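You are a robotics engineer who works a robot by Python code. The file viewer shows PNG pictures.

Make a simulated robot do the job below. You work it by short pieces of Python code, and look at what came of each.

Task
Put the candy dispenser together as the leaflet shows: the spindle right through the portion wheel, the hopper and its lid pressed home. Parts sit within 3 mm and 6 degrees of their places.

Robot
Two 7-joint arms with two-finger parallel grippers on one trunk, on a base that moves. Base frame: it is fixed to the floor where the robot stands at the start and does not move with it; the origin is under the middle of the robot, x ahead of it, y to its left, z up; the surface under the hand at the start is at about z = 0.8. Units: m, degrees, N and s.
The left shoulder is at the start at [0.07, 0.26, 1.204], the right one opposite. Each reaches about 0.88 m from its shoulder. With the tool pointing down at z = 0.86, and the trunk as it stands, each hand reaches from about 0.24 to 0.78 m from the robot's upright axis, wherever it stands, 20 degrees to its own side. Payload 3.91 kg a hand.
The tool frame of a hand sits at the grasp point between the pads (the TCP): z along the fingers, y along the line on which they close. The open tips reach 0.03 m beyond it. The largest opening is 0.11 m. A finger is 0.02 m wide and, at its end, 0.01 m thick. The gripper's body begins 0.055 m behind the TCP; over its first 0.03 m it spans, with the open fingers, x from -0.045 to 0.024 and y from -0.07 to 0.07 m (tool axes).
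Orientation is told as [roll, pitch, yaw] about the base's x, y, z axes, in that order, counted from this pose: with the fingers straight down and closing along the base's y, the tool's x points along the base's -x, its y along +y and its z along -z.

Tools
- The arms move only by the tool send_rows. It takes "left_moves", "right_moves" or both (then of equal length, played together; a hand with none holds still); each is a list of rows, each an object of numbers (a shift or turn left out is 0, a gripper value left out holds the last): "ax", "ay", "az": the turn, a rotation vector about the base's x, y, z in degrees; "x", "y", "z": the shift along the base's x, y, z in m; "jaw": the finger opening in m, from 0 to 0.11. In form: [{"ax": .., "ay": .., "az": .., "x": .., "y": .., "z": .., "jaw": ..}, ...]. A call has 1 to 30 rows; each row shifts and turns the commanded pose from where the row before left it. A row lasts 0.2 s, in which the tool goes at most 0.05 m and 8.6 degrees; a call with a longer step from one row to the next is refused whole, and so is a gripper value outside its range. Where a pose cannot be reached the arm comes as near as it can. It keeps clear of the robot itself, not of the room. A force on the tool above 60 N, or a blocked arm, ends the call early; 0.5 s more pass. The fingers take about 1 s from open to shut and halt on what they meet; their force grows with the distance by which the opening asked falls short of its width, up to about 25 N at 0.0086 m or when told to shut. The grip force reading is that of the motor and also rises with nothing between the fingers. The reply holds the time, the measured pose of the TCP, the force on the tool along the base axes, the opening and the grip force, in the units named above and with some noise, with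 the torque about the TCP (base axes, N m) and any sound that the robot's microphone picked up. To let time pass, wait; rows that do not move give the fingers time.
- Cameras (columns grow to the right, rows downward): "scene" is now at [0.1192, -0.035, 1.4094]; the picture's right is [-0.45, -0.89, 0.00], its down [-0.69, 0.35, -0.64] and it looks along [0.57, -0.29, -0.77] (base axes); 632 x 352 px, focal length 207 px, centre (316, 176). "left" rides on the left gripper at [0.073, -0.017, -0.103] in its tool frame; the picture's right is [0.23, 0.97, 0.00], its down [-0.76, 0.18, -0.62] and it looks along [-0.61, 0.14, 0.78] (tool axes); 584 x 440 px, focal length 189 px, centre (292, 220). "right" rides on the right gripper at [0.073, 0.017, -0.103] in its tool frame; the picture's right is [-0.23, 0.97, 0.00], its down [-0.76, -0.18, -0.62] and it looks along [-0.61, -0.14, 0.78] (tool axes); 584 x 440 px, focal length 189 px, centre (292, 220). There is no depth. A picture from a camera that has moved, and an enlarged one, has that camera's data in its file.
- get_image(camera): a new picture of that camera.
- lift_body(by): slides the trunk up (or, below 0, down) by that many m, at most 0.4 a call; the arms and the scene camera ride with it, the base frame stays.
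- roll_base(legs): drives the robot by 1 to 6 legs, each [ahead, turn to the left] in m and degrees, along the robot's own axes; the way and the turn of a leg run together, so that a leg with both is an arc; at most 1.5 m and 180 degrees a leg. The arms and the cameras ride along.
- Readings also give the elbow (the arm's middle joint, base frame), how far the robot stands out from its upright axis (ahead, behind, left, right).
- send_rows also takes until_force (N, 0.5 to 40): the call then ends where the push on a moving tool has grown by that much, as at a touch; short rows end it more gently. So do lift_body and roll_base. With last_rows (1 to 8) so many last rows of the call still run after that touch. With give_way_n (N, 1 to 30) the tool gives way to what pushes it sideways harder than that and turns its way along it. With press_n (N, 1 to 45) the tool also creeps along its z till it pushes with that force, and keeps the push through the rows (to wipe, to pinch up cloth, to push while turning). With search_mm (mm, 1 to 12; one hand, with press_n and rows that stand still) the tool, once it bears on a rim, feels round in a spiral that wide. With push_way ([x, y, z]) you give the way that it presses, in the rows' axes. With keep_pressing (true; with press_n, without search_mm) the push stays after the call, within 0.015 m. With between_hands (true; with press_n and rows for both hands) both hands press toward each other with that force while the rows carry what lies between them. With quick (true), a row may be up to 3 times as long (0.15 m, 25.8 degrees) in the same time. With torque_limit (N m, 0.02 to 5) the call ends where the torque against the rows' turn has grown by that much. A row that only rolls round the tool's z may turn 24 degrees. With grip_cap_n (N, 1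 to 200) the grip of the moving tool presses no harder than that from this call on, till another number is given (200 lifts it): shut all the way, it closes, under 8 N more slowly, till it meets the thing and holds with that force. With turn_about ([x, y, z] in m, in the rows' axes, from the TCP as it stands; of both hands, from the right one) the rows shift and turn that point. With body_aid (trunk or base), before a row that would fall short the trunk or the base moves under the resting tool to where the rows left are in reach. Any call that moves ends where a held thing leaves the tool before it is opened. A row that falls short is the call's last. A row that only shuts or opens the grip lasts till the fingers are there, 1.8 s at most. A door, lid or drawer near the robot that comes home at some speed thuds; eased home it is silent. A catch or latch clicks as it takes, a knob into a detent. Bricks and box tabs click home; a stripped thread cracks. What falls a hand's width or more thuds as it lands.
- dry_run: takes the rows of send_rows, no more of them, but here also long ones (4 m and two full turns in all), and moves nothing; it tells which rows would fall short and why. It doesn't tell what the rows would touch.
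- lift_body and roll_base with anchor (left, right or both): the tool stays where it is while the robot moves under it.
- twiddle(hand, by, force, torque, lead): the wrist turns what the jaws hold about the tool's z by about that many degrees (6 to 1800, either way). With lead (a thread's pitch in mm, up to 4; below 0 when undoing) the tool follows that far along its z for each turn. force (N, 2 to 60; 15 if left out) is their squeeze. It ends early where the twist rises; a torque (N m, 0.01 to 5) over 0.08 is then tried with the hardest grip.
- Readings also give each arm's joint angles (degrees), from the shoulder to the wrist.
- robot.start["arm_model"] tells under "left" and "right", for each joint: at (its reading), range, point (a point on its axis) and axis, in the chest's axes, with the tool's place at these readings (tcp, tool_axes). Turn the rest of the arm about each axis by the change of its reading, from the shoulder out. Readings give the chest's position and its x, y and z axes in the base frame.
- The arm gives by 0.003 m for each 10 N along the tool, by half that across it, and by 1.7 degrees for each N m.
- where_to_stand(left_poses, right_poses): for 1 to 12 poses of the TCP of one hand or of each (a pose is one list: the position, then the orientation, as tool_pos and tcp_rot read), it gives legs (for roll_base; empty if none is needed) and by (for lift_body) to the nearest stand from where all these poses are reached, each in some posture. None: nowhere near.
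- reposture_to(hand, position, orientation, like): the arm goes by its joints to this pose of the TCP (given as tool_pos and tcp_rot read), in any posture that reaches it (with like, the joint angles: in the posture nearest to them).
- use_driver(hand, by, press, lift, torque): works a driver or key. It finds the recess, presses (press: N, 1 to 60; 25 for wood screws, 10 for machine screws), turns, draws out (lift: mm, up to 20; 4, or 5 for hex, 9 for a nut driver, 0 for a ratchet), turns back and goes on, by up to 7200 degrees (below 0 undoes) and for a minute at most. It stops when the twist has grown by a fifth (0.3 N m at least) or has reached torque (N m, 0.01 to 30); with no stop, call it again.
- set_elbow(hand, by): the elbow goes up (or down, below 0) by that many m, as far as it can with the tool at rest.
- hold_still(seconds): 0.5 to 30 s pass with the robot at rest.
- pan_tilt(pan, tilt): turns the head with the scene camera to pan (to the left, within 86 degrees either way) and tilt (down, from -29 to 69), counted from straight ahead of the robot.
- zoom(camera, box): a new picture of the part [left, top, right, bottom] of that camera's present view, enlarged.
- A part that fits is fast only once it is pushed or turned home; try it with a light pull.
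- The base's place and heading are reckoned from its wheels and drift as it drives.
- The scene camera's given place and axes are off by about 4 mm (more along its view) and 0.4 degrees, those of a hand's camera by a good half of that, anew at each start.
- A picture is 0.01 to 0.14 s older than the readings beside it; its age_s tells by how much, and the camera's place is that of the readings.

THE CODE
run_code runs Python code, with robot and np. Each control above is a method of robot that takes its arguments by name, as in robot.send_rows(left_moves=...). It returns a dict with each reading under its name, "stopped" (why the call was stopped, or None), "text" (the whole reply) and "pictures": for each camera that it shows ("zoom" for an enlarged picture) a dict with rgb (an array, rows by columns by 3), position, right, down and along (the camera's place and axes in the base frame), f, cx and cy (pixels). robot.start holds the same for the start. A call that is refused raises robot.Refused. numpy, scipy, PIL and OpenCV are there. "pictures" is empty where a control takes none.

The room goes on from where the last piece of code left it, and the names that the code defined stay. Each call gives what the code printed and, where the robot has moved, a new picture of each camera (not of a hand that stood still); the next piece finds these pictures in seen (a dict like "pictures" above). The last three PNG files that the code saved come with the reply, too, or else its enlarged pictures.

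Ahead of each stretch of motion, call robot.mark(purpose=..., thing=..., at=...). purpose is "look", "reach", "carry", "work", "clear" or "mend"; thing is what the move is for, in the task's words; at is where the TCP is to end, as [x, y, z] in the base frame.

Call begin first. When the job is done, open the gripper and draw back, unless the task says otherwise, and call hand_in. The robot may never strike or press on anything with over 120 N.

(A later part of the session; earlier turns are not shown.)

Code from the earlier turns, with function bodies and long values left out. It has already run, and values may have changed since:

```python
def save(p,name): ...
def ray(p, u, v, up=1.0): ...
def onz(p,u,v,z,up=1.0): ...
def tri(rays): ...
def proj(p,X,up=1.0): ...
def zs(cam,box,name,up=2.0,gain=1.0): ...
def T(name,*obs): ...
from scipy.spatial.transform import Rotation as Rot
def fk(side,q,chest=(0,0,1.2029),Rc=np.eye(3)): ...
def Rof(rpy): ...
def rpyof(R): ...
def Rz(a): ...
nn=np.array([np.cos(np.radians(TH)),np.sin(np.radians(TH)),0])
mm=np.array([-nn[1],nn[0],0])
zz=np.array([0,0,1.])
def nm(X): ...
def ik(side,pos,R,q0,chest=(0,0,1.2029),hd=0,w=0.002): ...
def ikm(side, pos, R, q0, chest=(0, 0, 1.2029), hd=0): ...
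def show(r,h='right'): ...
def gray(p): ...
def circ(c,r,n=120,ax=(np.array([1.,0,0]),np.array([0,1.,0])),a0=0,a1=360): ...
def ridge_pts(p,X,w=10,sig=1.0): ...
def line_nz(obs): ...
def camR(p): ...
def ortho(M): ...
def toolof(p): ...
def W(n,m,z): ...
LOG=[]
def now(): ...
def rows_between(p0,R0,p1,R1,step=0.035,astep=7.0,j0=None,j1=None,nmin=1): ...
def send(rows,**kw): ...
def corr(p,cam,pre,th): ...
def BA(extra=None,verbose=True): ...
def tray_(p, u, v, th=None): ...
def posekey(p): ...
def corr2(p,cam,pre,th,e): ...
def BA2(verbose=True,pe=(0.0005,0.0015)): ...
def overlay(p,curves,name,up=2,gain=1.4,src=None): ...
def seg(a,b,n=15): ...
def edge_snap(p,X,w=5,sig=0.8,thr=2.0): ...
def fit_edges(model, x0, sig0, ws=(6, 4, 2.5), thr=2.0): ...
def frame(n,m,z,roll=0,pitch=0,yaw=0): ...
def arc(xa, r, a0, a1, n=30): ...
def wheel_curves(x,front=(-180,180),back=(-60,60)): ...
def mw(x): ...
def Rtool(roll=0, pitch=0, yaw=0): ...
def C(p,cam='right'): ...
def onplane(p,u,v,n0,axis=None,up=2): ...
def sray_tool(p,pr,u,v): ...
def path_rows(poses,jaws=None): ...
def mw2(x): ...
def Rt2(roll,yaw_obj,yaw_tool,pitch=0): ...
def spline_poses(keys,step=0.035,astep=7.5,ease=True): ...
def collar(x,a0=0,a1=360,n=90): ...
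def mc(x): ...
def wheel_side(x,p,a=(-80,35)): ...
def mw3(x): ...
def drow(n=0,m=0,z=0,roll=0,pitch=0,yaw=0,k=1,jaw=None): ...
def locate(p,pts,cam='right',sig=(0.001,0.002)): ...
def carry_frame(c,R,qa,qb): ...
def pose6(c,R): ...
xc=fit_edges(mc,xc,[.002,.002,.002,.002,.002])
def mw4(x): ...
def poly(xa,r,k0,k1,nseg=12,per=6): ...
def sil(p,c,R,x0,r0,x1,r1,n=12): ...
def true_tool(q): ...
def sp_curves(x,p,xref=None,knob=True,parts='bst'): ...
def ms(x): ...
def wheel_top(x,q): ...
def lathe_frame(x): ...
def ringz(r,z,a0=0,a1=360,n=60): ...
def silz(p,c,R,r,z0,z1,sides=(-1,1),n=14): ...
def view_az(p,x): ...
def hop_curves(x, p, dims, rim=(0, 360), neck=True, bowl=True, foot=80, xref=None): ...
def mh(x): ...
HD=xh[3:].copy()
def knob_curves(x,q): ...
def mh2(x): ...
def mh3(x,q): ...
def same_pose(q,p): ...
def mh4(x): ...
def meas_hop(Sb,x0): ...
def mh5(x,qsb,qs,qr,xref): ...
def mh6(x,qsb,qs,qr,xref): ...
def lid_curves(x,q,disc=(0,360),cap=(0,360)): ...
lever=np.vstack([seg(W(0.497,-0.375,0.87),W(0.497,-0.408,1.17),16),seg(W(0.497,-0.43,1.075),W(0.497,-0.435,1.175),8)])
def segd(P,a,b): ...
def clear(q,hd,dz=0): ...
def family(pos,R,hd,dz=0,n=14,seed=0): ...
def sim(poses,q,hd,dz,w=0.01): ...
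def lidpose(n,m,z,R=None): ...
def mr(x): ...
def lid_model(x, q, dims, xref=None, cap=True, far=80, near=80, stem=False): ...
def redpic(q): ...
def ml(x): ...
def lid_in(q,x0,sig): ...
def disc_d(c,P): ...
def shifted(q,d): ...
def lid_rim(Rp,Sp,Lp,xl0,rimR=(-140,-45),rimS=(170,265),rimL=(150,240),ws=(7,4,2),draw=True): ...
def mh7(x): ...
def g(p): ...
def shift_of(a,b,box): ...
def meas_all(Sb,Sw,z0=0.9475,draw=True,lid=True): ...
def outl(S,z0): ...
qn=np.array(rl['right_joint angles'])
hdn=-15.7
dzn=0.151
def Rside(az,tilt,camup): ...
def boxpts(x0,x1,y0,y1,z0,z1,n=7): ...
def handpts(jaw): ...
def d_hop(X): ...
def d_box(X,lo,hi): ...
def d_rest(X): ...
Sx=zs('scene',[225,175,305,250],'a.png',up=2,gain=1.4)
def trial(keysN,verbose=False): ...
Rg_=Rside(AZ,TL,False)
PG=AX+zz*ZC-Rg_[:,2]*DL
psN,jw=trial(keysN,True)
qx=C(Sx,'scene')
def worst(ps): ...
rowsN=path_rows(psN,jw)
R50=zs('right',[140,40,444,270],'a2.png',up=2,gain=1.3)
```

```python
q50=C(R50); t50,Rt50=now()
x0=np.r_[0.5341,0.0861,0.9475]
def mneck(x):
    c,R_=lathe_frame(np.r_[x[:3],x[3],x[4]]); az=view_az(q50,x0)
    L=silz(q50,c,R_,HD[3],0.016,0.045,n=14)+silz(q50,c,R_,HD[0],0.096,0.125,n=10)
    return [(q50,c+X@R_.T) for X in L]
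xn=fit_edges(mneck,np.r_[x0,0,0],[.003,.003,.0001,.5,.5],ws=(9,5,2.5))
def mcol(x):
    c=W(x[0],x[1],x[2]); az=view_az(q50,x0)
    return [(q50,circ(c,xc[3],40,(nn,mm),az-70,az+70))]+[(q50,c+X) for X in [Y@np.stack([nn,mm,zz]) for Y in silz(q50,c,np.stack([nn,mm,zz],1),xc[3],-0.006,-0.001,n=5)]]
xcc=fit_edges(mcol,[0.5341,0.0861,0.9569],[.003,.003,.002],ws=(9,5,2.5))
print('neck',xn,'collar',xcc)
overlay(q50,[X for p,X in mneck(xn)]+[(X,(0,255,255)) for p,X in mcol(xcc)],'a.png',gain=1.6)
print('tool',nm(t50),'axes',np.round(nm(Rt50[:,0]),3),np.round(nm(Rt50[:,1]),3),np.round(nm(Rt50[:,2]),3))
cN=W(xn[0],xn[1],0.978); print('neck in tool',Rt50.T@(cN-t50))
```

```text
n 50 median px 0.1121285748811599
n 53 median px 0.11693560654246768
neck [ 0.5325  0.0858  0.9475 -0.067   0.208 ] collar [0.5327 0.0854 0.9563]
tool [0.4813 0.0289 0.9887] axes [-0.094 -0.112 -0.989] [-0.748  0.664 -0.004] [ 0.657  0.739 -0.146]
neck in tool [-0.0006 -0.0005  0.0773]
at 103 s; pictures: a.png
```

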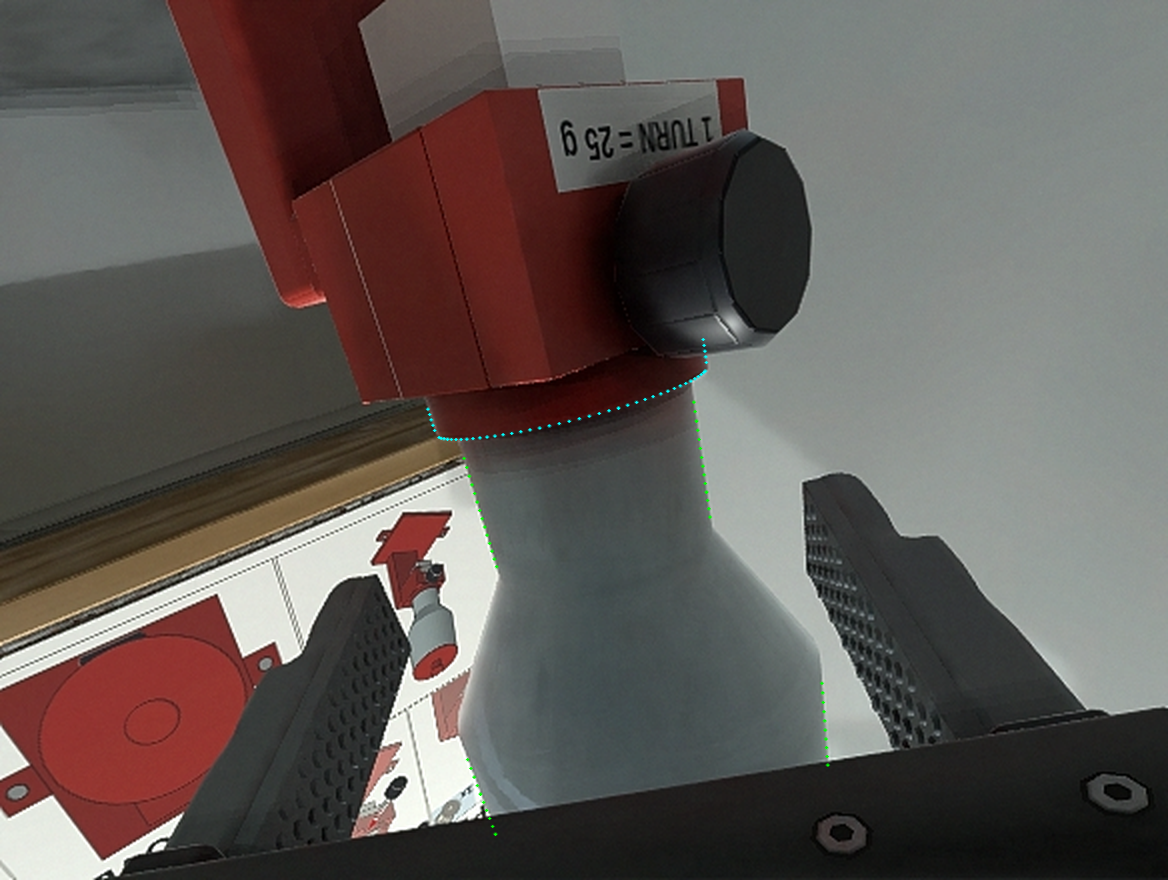

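```python
dv=Rt50@np.array([-0.0008,-0.0007,0.0620])
lev=Rot.from_rotvec(Rt50[:,2]*np.radians(0.2)).as_matrix()
if abs((lev@Rt50)[2,1])>abs(Rt50[2,1]): lev=lev.T
ps=[(t50+dv*f_,(Rot.from_rotvec(Rot.from_matrix(lev).as_rotvec()*f_).as_matrix())@Rt50) for f_ in (0,0.2,0.5,0.78,0.94,1.0)]
robot.mark(purpose="mend",thing="hopper",at=[float(v) for v in ps[-1][0]])
r=send(path_rows(ps,[None,0.082,0.078,0.074,0.071,0.070]))
R51=zs('right',[140,40,444,270],'a2.png',up=2,gain=1.3)
q51=C(R51); t51,Rt51=now()
def mneck2(x,q):
    c,R_=lathe_frame(np.r_[x[0],x[1],0.9475,0,0]); az=view_az(q,x0)
    return [(q,c+X@R_.T) for X in silz(q,c,R_,HD[3],0.013,0.017,n=6)]+[(q,circ(W(x[2],x[3],x[4]),xc[3],40,(nn,mm),az-65,az+65))]
x_=fit_edges(lambda x:mneck2(x,q51),[xn[0],xn[1],xcc[0],xcc[1],xcc[2]],[.002]*5,ws=(9,5,2.5))
print(x_,'neck in tool',Rt51.T@(W(x_[0],x_[1],0.978)-t51),'collar in tool',Rt51.T@(W(x_[2],x_[3],0.978)-t51),np.round(Rt51[2],4))
overlay(q51,[X for p,X in mneck2(x_,q51)],'a.png',gain=1.6)
```

```text
t 104.6 stopped None
right pos [ 0.5282 -0.0338  0.9793] nm [0.5241 0.074  0.9793] rot [-1.9, -81.8, 38.4] F [0.3, 0.2, -0.5] T [0.02, 0.0, 0.01] w 0.0709 g 0.1
  q [42.0, 14.5, -93.2, 89.8, 25.0, -17.3, 44.1] elbow nm [ 0.2963 -0.3434  1.0776] chest [-0.0001, -0.0003, 1.3557] [0.0002, -0.0009, -15.7]
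  > right joints allow a turn about the tool's z of: [170.0, -240.0]
  cam-derived nm [0.5245 0.0741 0.9799] rpy [ -1.4872 -81.8173  38.0062]
n 57 median px 0.10929082855731873
[0.5262 0.0805 0.5338 0.0849 0.9562] neck in tool [0.0011 0.003  0.0062] collar in tool [-0.0001  0.0002  0.0144] [-0.9898 -0.0037 -0.1423]
at 105 s; pictures: scene, right, a2.png, a.png
```

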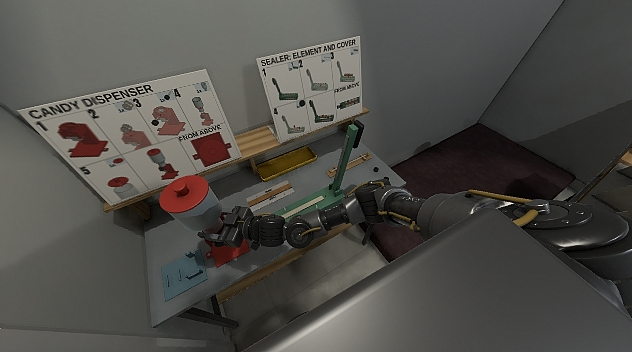

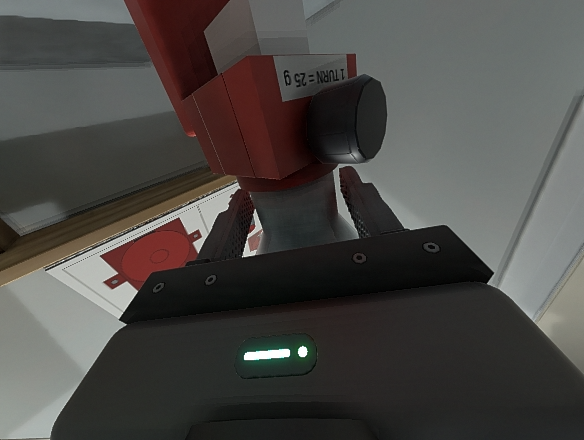

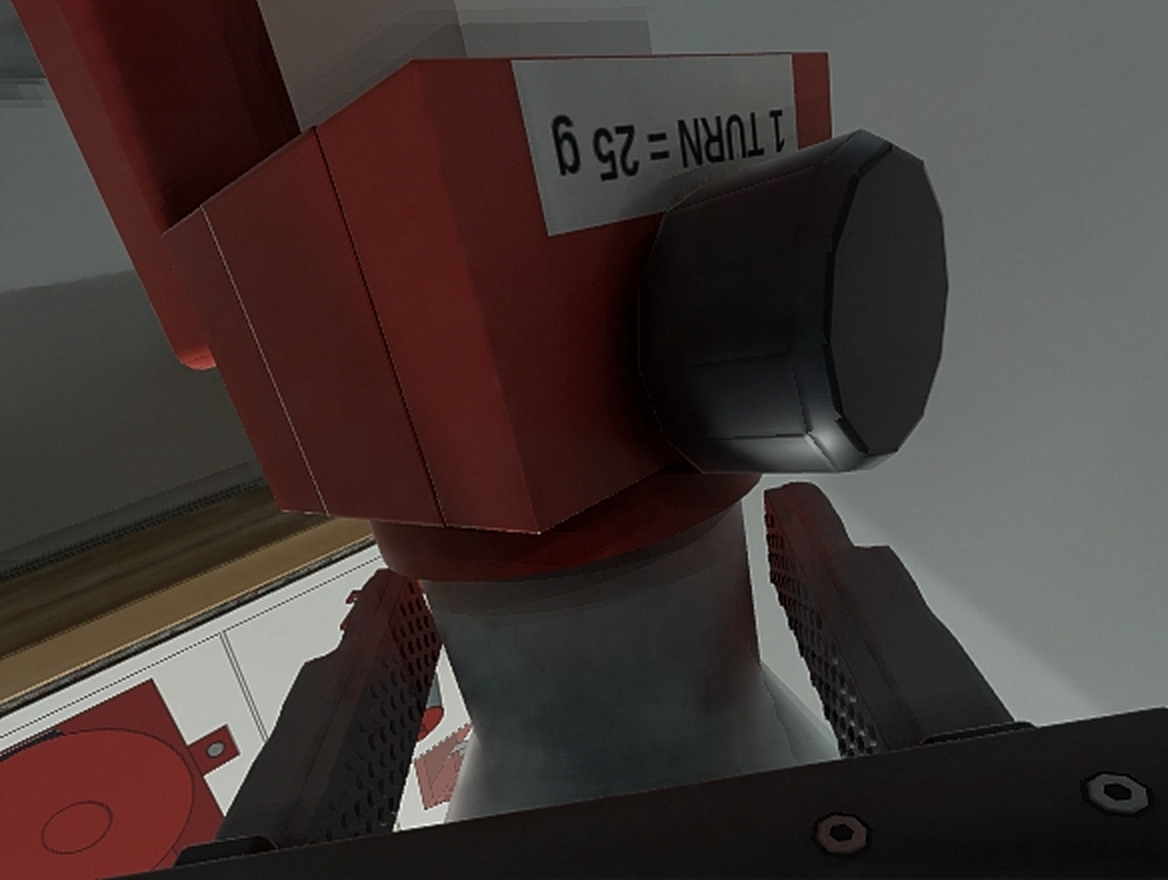

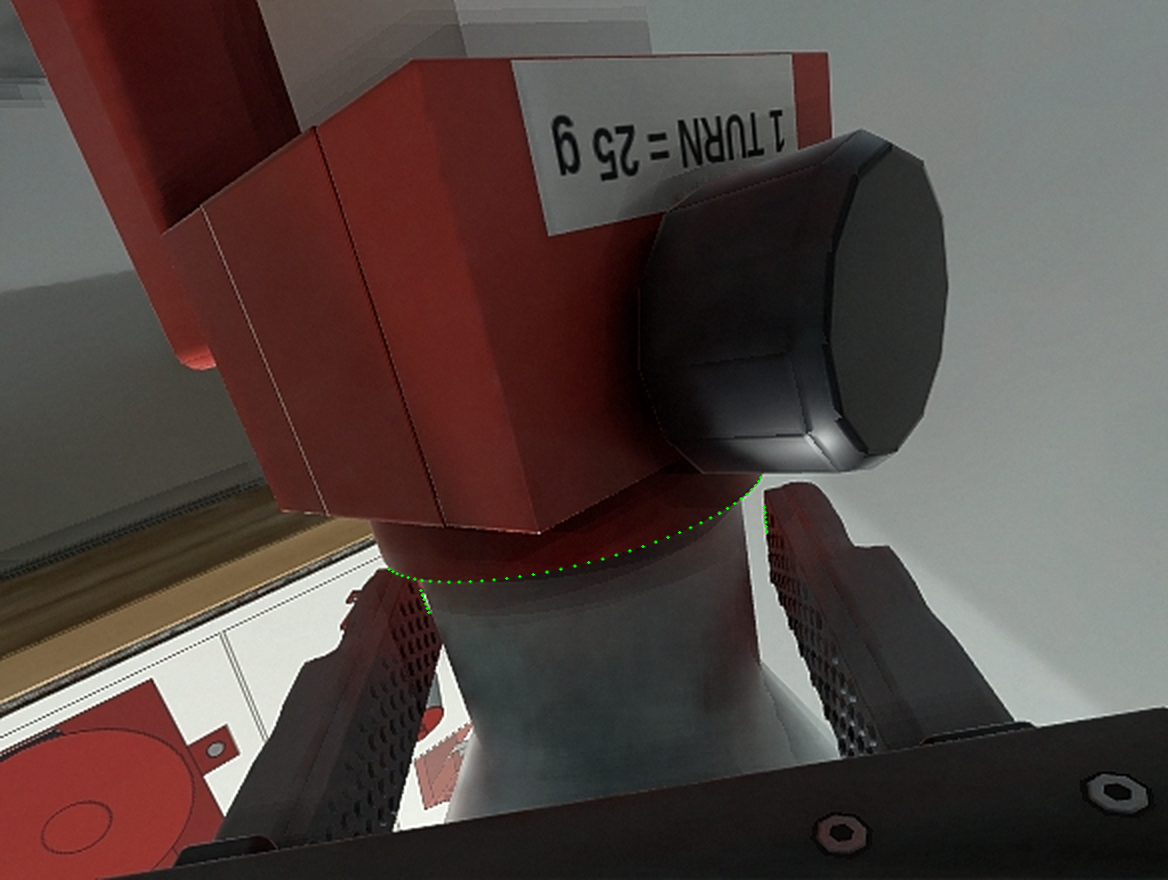

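```python
robot.mark(purpose="work",thing="hopper",at=[float(v) for v in t51-zz*0.001])
r=send(drow(k=1,jaw=0.0)+drow(0,0,-0.005,k=5)+drow(k=3))
print(r.get('right_mean force'))
zs('right',[140,40,444,270],'a2.png',up=2,gain=1.3)
zs('scene',[140,150,260,260],'a1.png',up=2,gain=1.3)
```

```text
t 106.8 stopped None
right pos [ 0.5277 -0.0337  0.9794] nm [0.5236 0.074  0.9794] rot [-1.0, -82.2, 37.9] F [-0.3, -1.4, 10.1] T [0.05, 0.1, 0.26] w 0.0584 g 24.6
  q [41.8, 14.4, -93.1, 89.4, 25.2, -16.7, 44.1] elbow nm [ 0.2964 -0.3462  1.0749] chest [-0.0008, -0.0012, 1.3558] [0.0002, -0.0009, -15.7]
  > right joints allow a turn about the tool's z of: [170.0, -240.0]
  > heard: snap
  cam-derived nm [0.5244 0.0744 0.9805] rpy [ -1.1344 -82.1972  37.8189]
[-0.6, -1.14, 10.28]
at 107 s; pictures: scene, right, a2.png, a1.png
```

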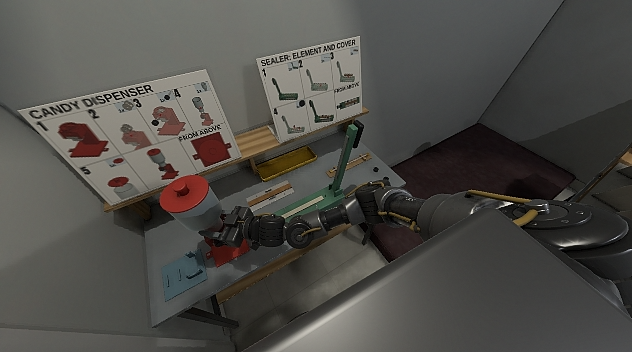

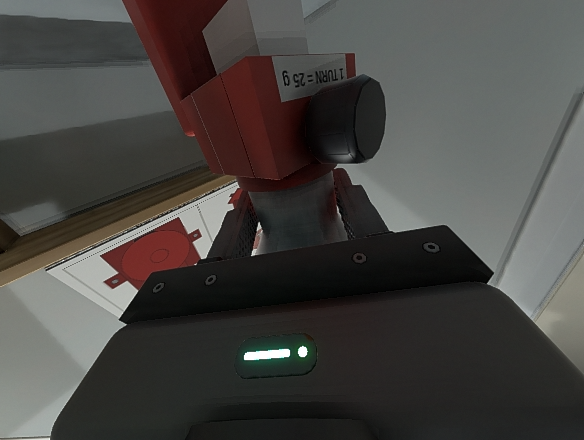

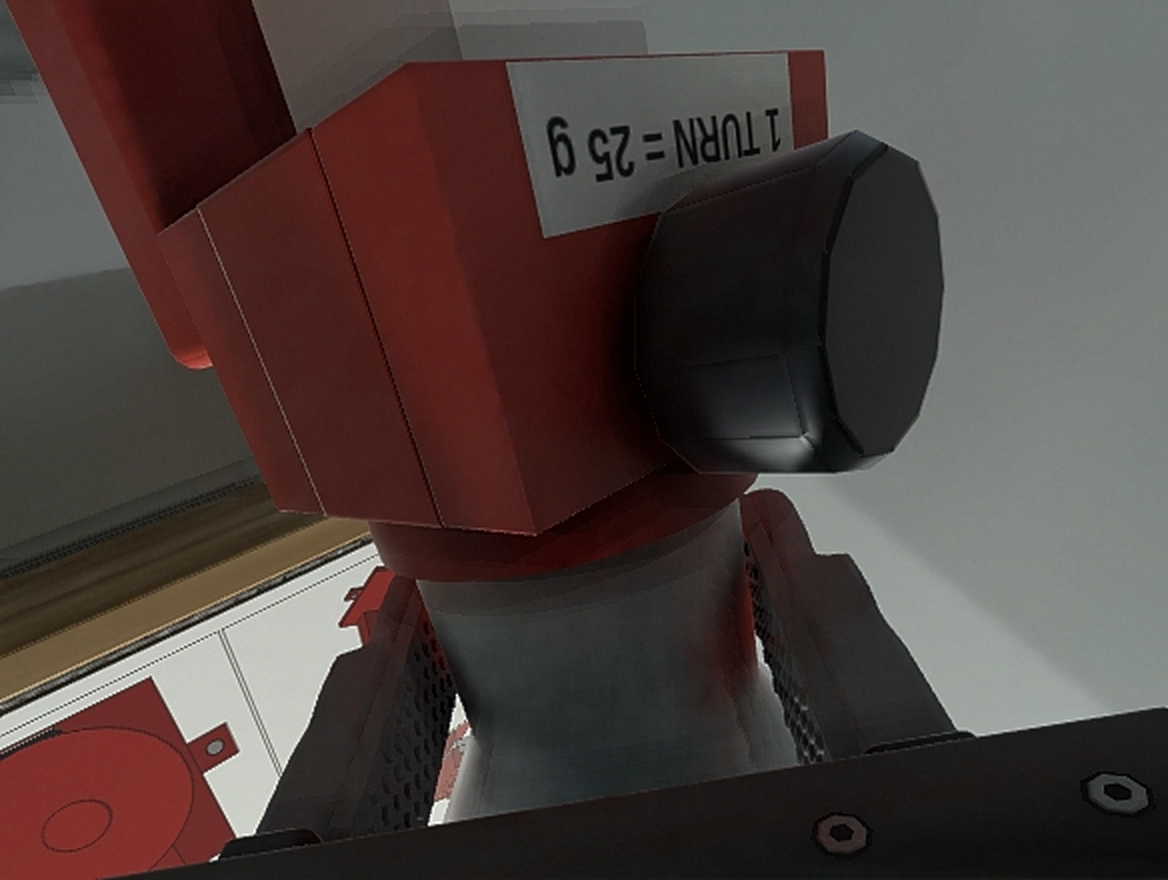

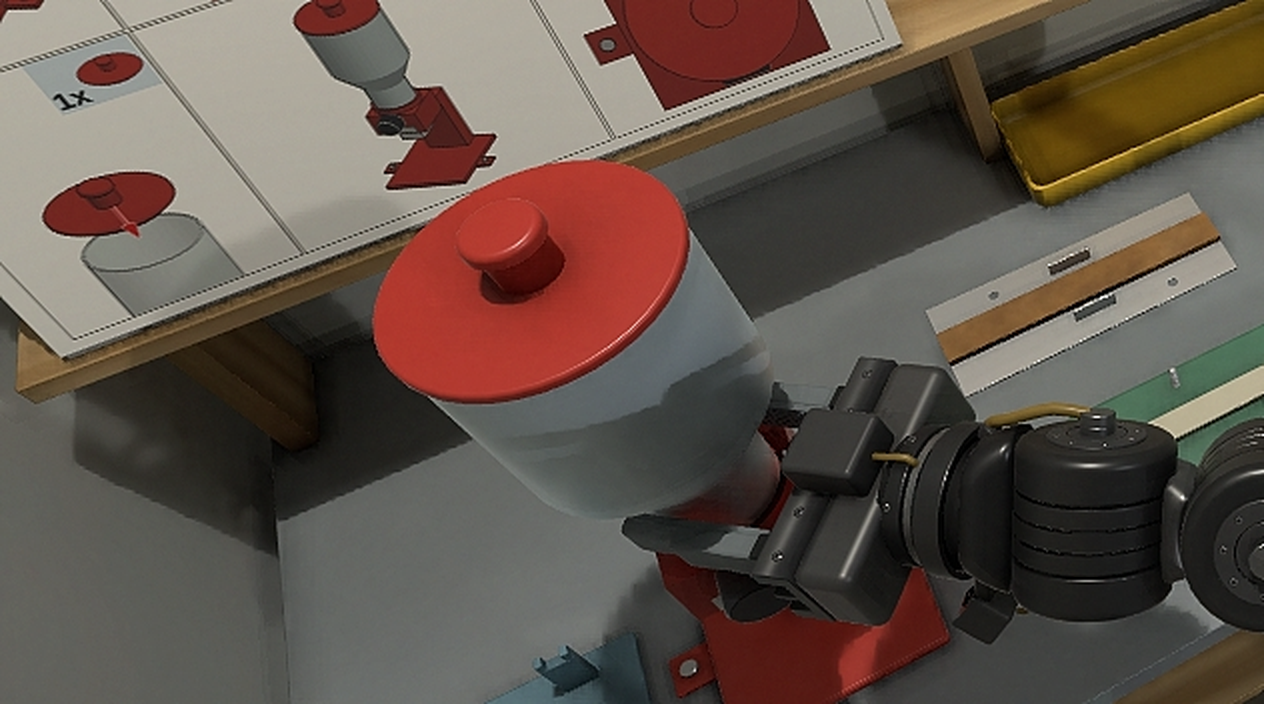

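```python
t,R=now()
dv=-Rg_[:,2]*0.15+zz*0.012
fr=(0,0.07,0.25,0.5,0.75,0.93,1.0)
ps=[(t+dv*f_,R) for f_ in fr]
qn=np.array(LOG[-1][0]['right_joint angles'])
print(worst(ps),[round(s[4]) for s in sim(ps,qn,hdn,dzn)])
rows=drow(0,0,0.004,k=2)+drow(k=1,jaw=0.08)+path_rows(ps)
print(robot.dry_run(right_moves=rows)['text'])
robot.mark(purpose="clear",thing="hopper",at=[float(v) for v in ps[-1][0]])
r=send(rows)
N3=zs('scene',[150,170,270,310],'a1.png',up=2,gain=1.3)
R52=zs('right',[170,40,414,260],'a2.png',up=2,gain=1.4)
```

```text
[0.068, 0.064, 0.055, 0.048, 0.047, 0.049, 0.05] [37, 39, 43, 39, 33, 28, 26]
every row is in reach
t 109.3 stopped None
right pos [ 0.4077 -0.1214  1.0127] nm [ 0.4238 -0.0362  1.0127] rot [-1.5, -81.7, 38.0] F [0.2, 0.7, 0.4] T [0.0, 0.01, 0.04] w 0.0802 g 0.0
  q [37.3, 34.6, -97.6, 118.0, 33.3, -21.1, 32.8] elbow nm [ 0.2338 -0.4668  1.0908] chest [0.0015, -0.0014, 1.3543] [0.0002, -0.0009, -15.7]
  > right joints allow a turn about the tool's z of: [140.0, -210.0]
  cam-derived nm [ 0.4247 -0.0365  1.0122] rpy [ -1.2894 -81.7028  37.8872]
at 109 s; pictures: scene, right, a1.png, a2.png
```

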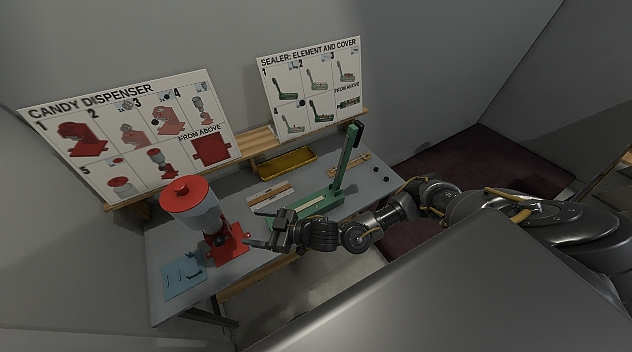

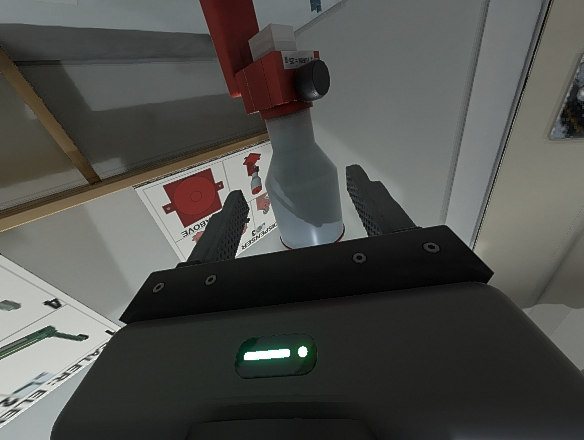

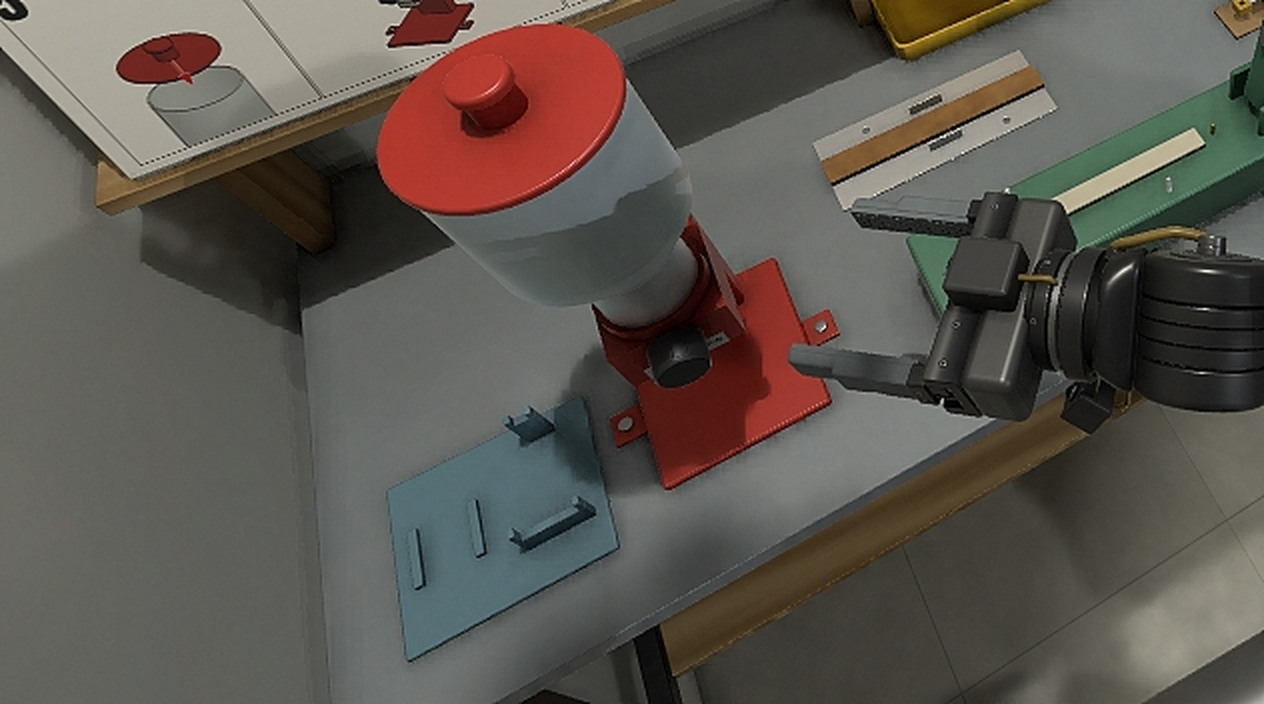

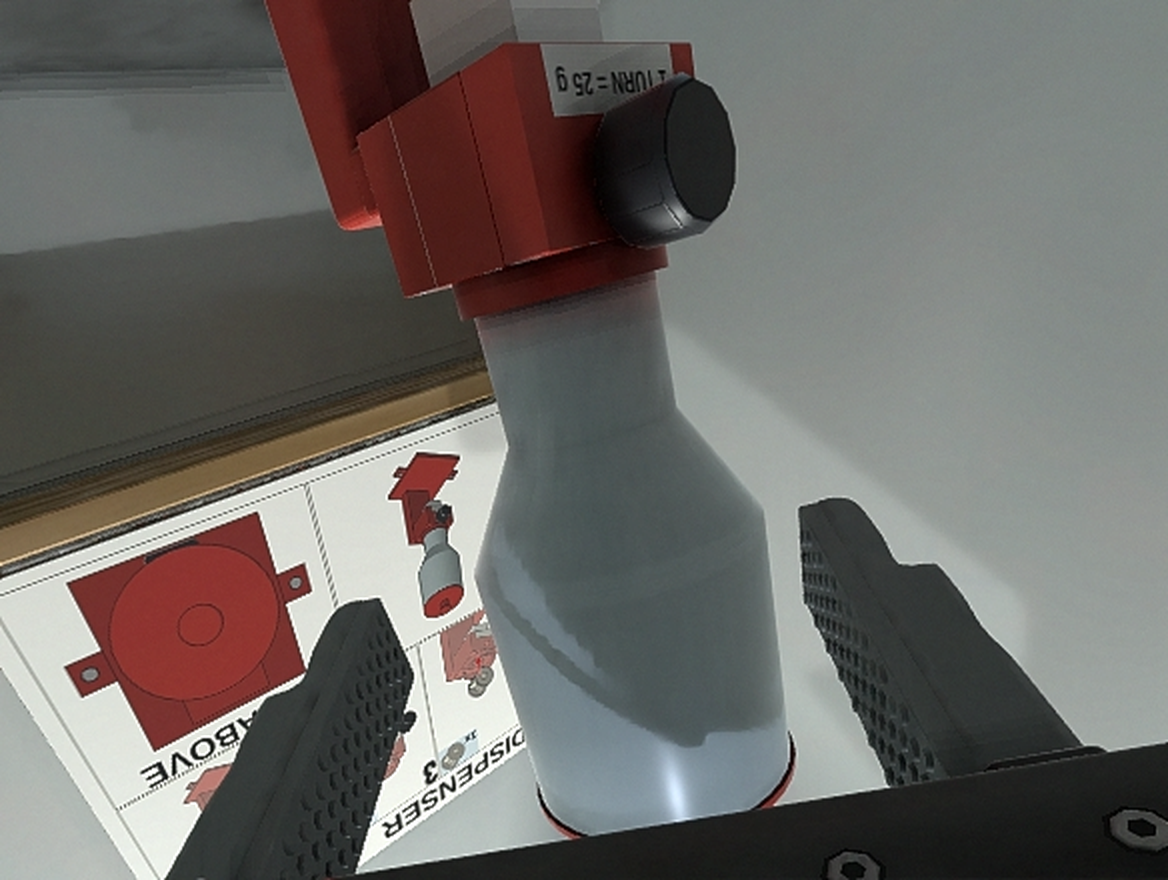

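```python
Nb=zs('scene',[185,205,245,250],'t.png',up=1); Nw=zs('scene',[140,150,240,240],'t.png',up=1)
xe=meas_all(Nb,Nw)
print(outl(Nw,0.9475))
q52=C(R52)
def mneck3(x):
    c,R_=lathe_frame(np.r_[x[0],x[1],0.9475,x[2],x[3]]); az=view_az(q52,x0)
    L=silz(q52,c,R_,HD[3],0.014,0.043,n=14)+silz(q52,c,R_,HD[0],0.096,0.18,n=16)
    cc=W(x[4],x[5],x[6])
    return [(q52,c+X@R_.T) for X in L]+[(q52,circ(cc,xc[3],40,(nn,mm),az-70,az+70))]+[(q52,cc+Y@np.stack([nn,mm,zz])) for Y in silz(q52,cc,np.stack([nn,mm,zz],1),xc[3],-0.006,-0.001,n=5)]
print(fit_edges(mneck3,[.5335,.0858,0,0,.5335,.0858,.9565],[.003,.003,1,1,.003,.003,.002],ws=(9,5,2.5)))
zs('right',[270,195,360,262],'a1.png',up=2,gain=1.5)
zs('right',[255,45,345,125],'a2.png',up=2,gain=1.9)
zs('scene',[130,100,420,330],'a3.png',up=2,gain=1.3)
```

```text
n 48 median px 0.15448300757668645
n 117 median px 0.1944575538583381
collar seen [0.5351 0.0853] foot [ 0.5317  0.0854  0.9492 -0.0455  0.6522] top [0.5338 0.0856 1.1382]
n 51 median px 0.5125941534499697
n 48 median px 0.1690660435921702
(array([0.5353, 0.0861]), array([0.5334, 0.085 ]))
n 117 median px 0.2063674757394873
[ 0.5338  0.0841 -0.5461  0.3825  0.5341  0.0843  0.9566]
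at 109 s; pictures: a1.png, a2.png, a3.png
```

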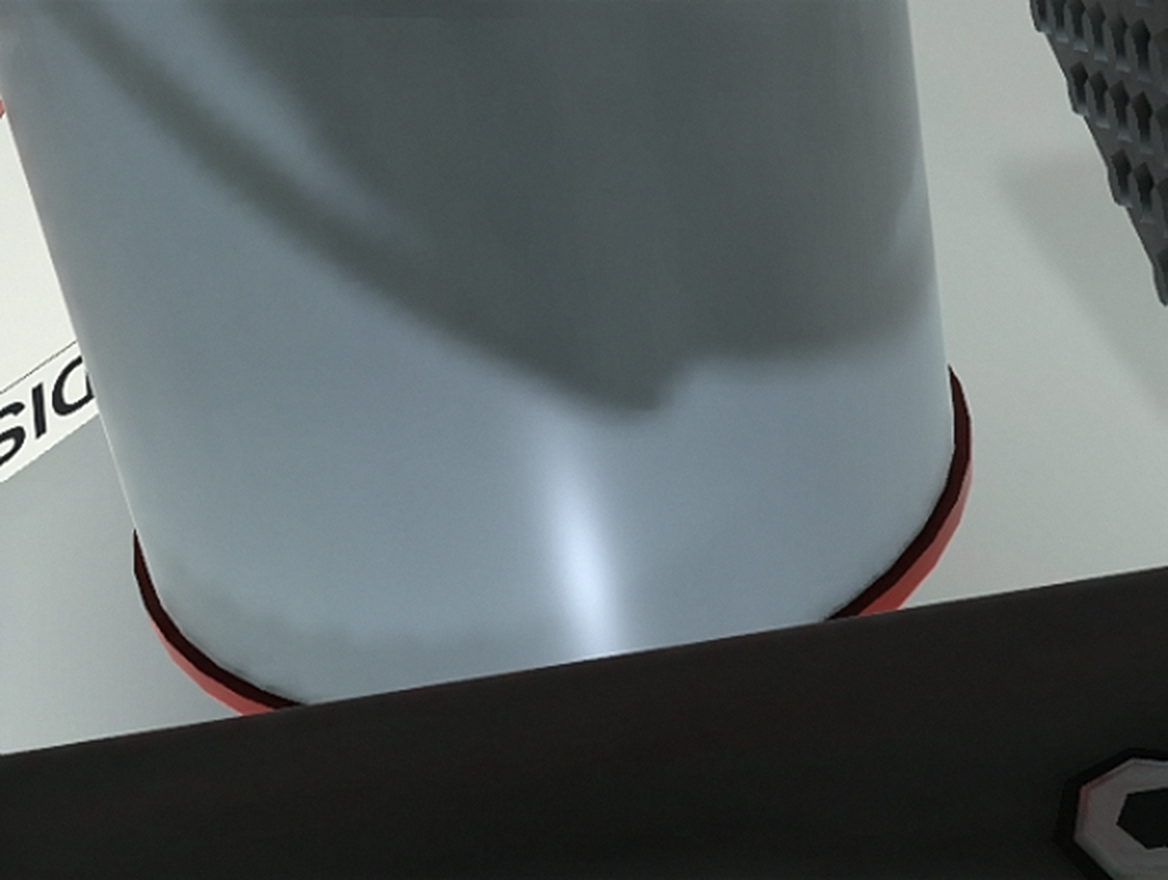

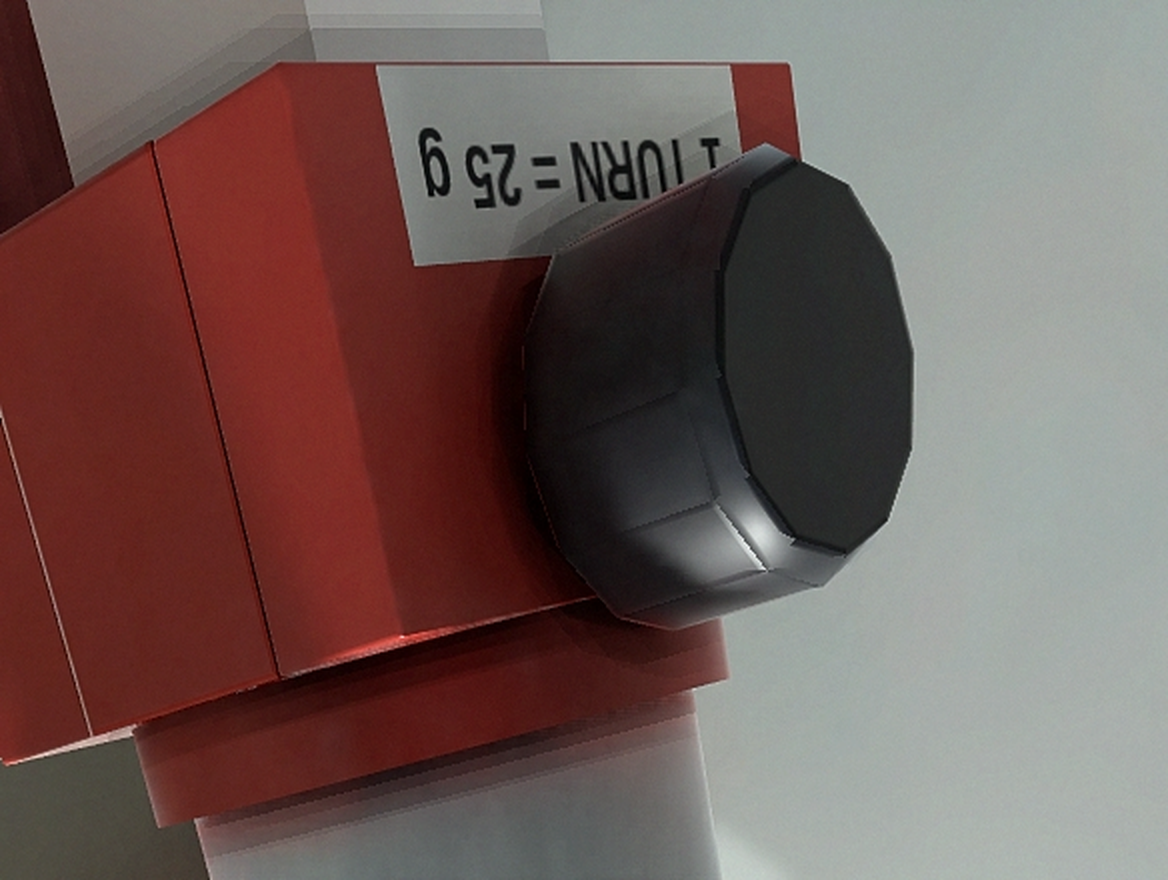

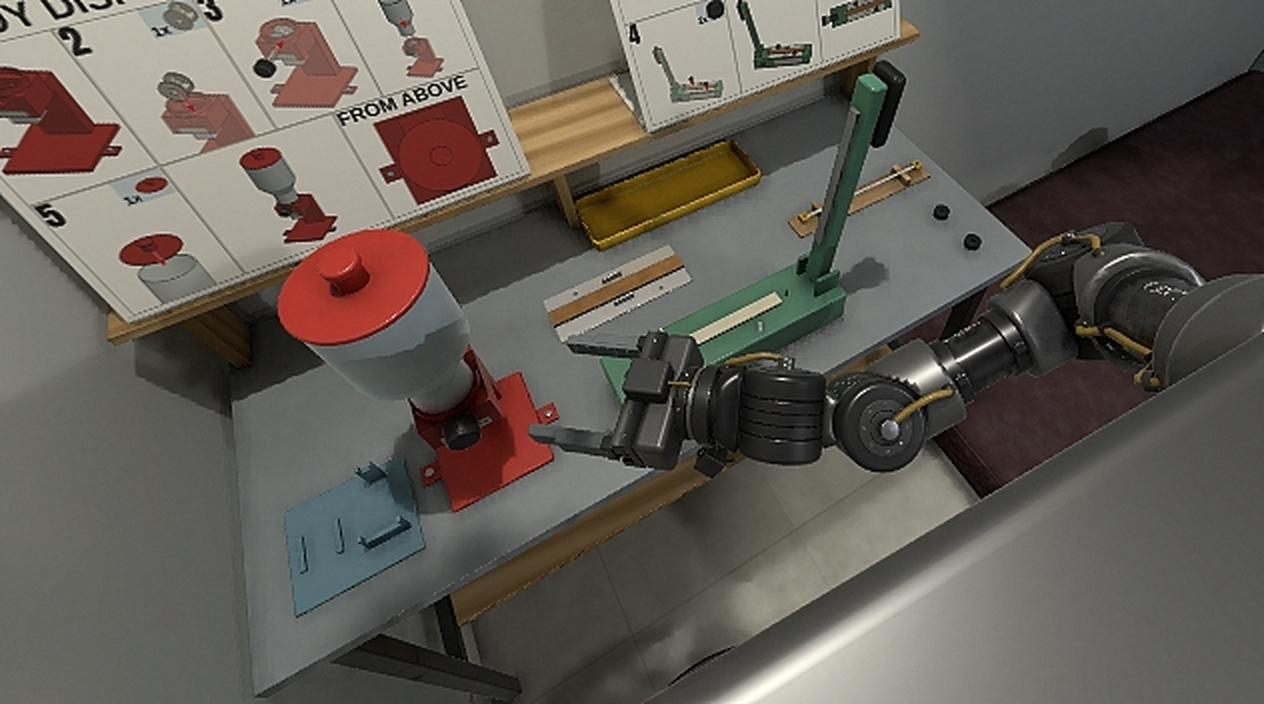

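Request:
hand_in()

```text
Handed in.
```

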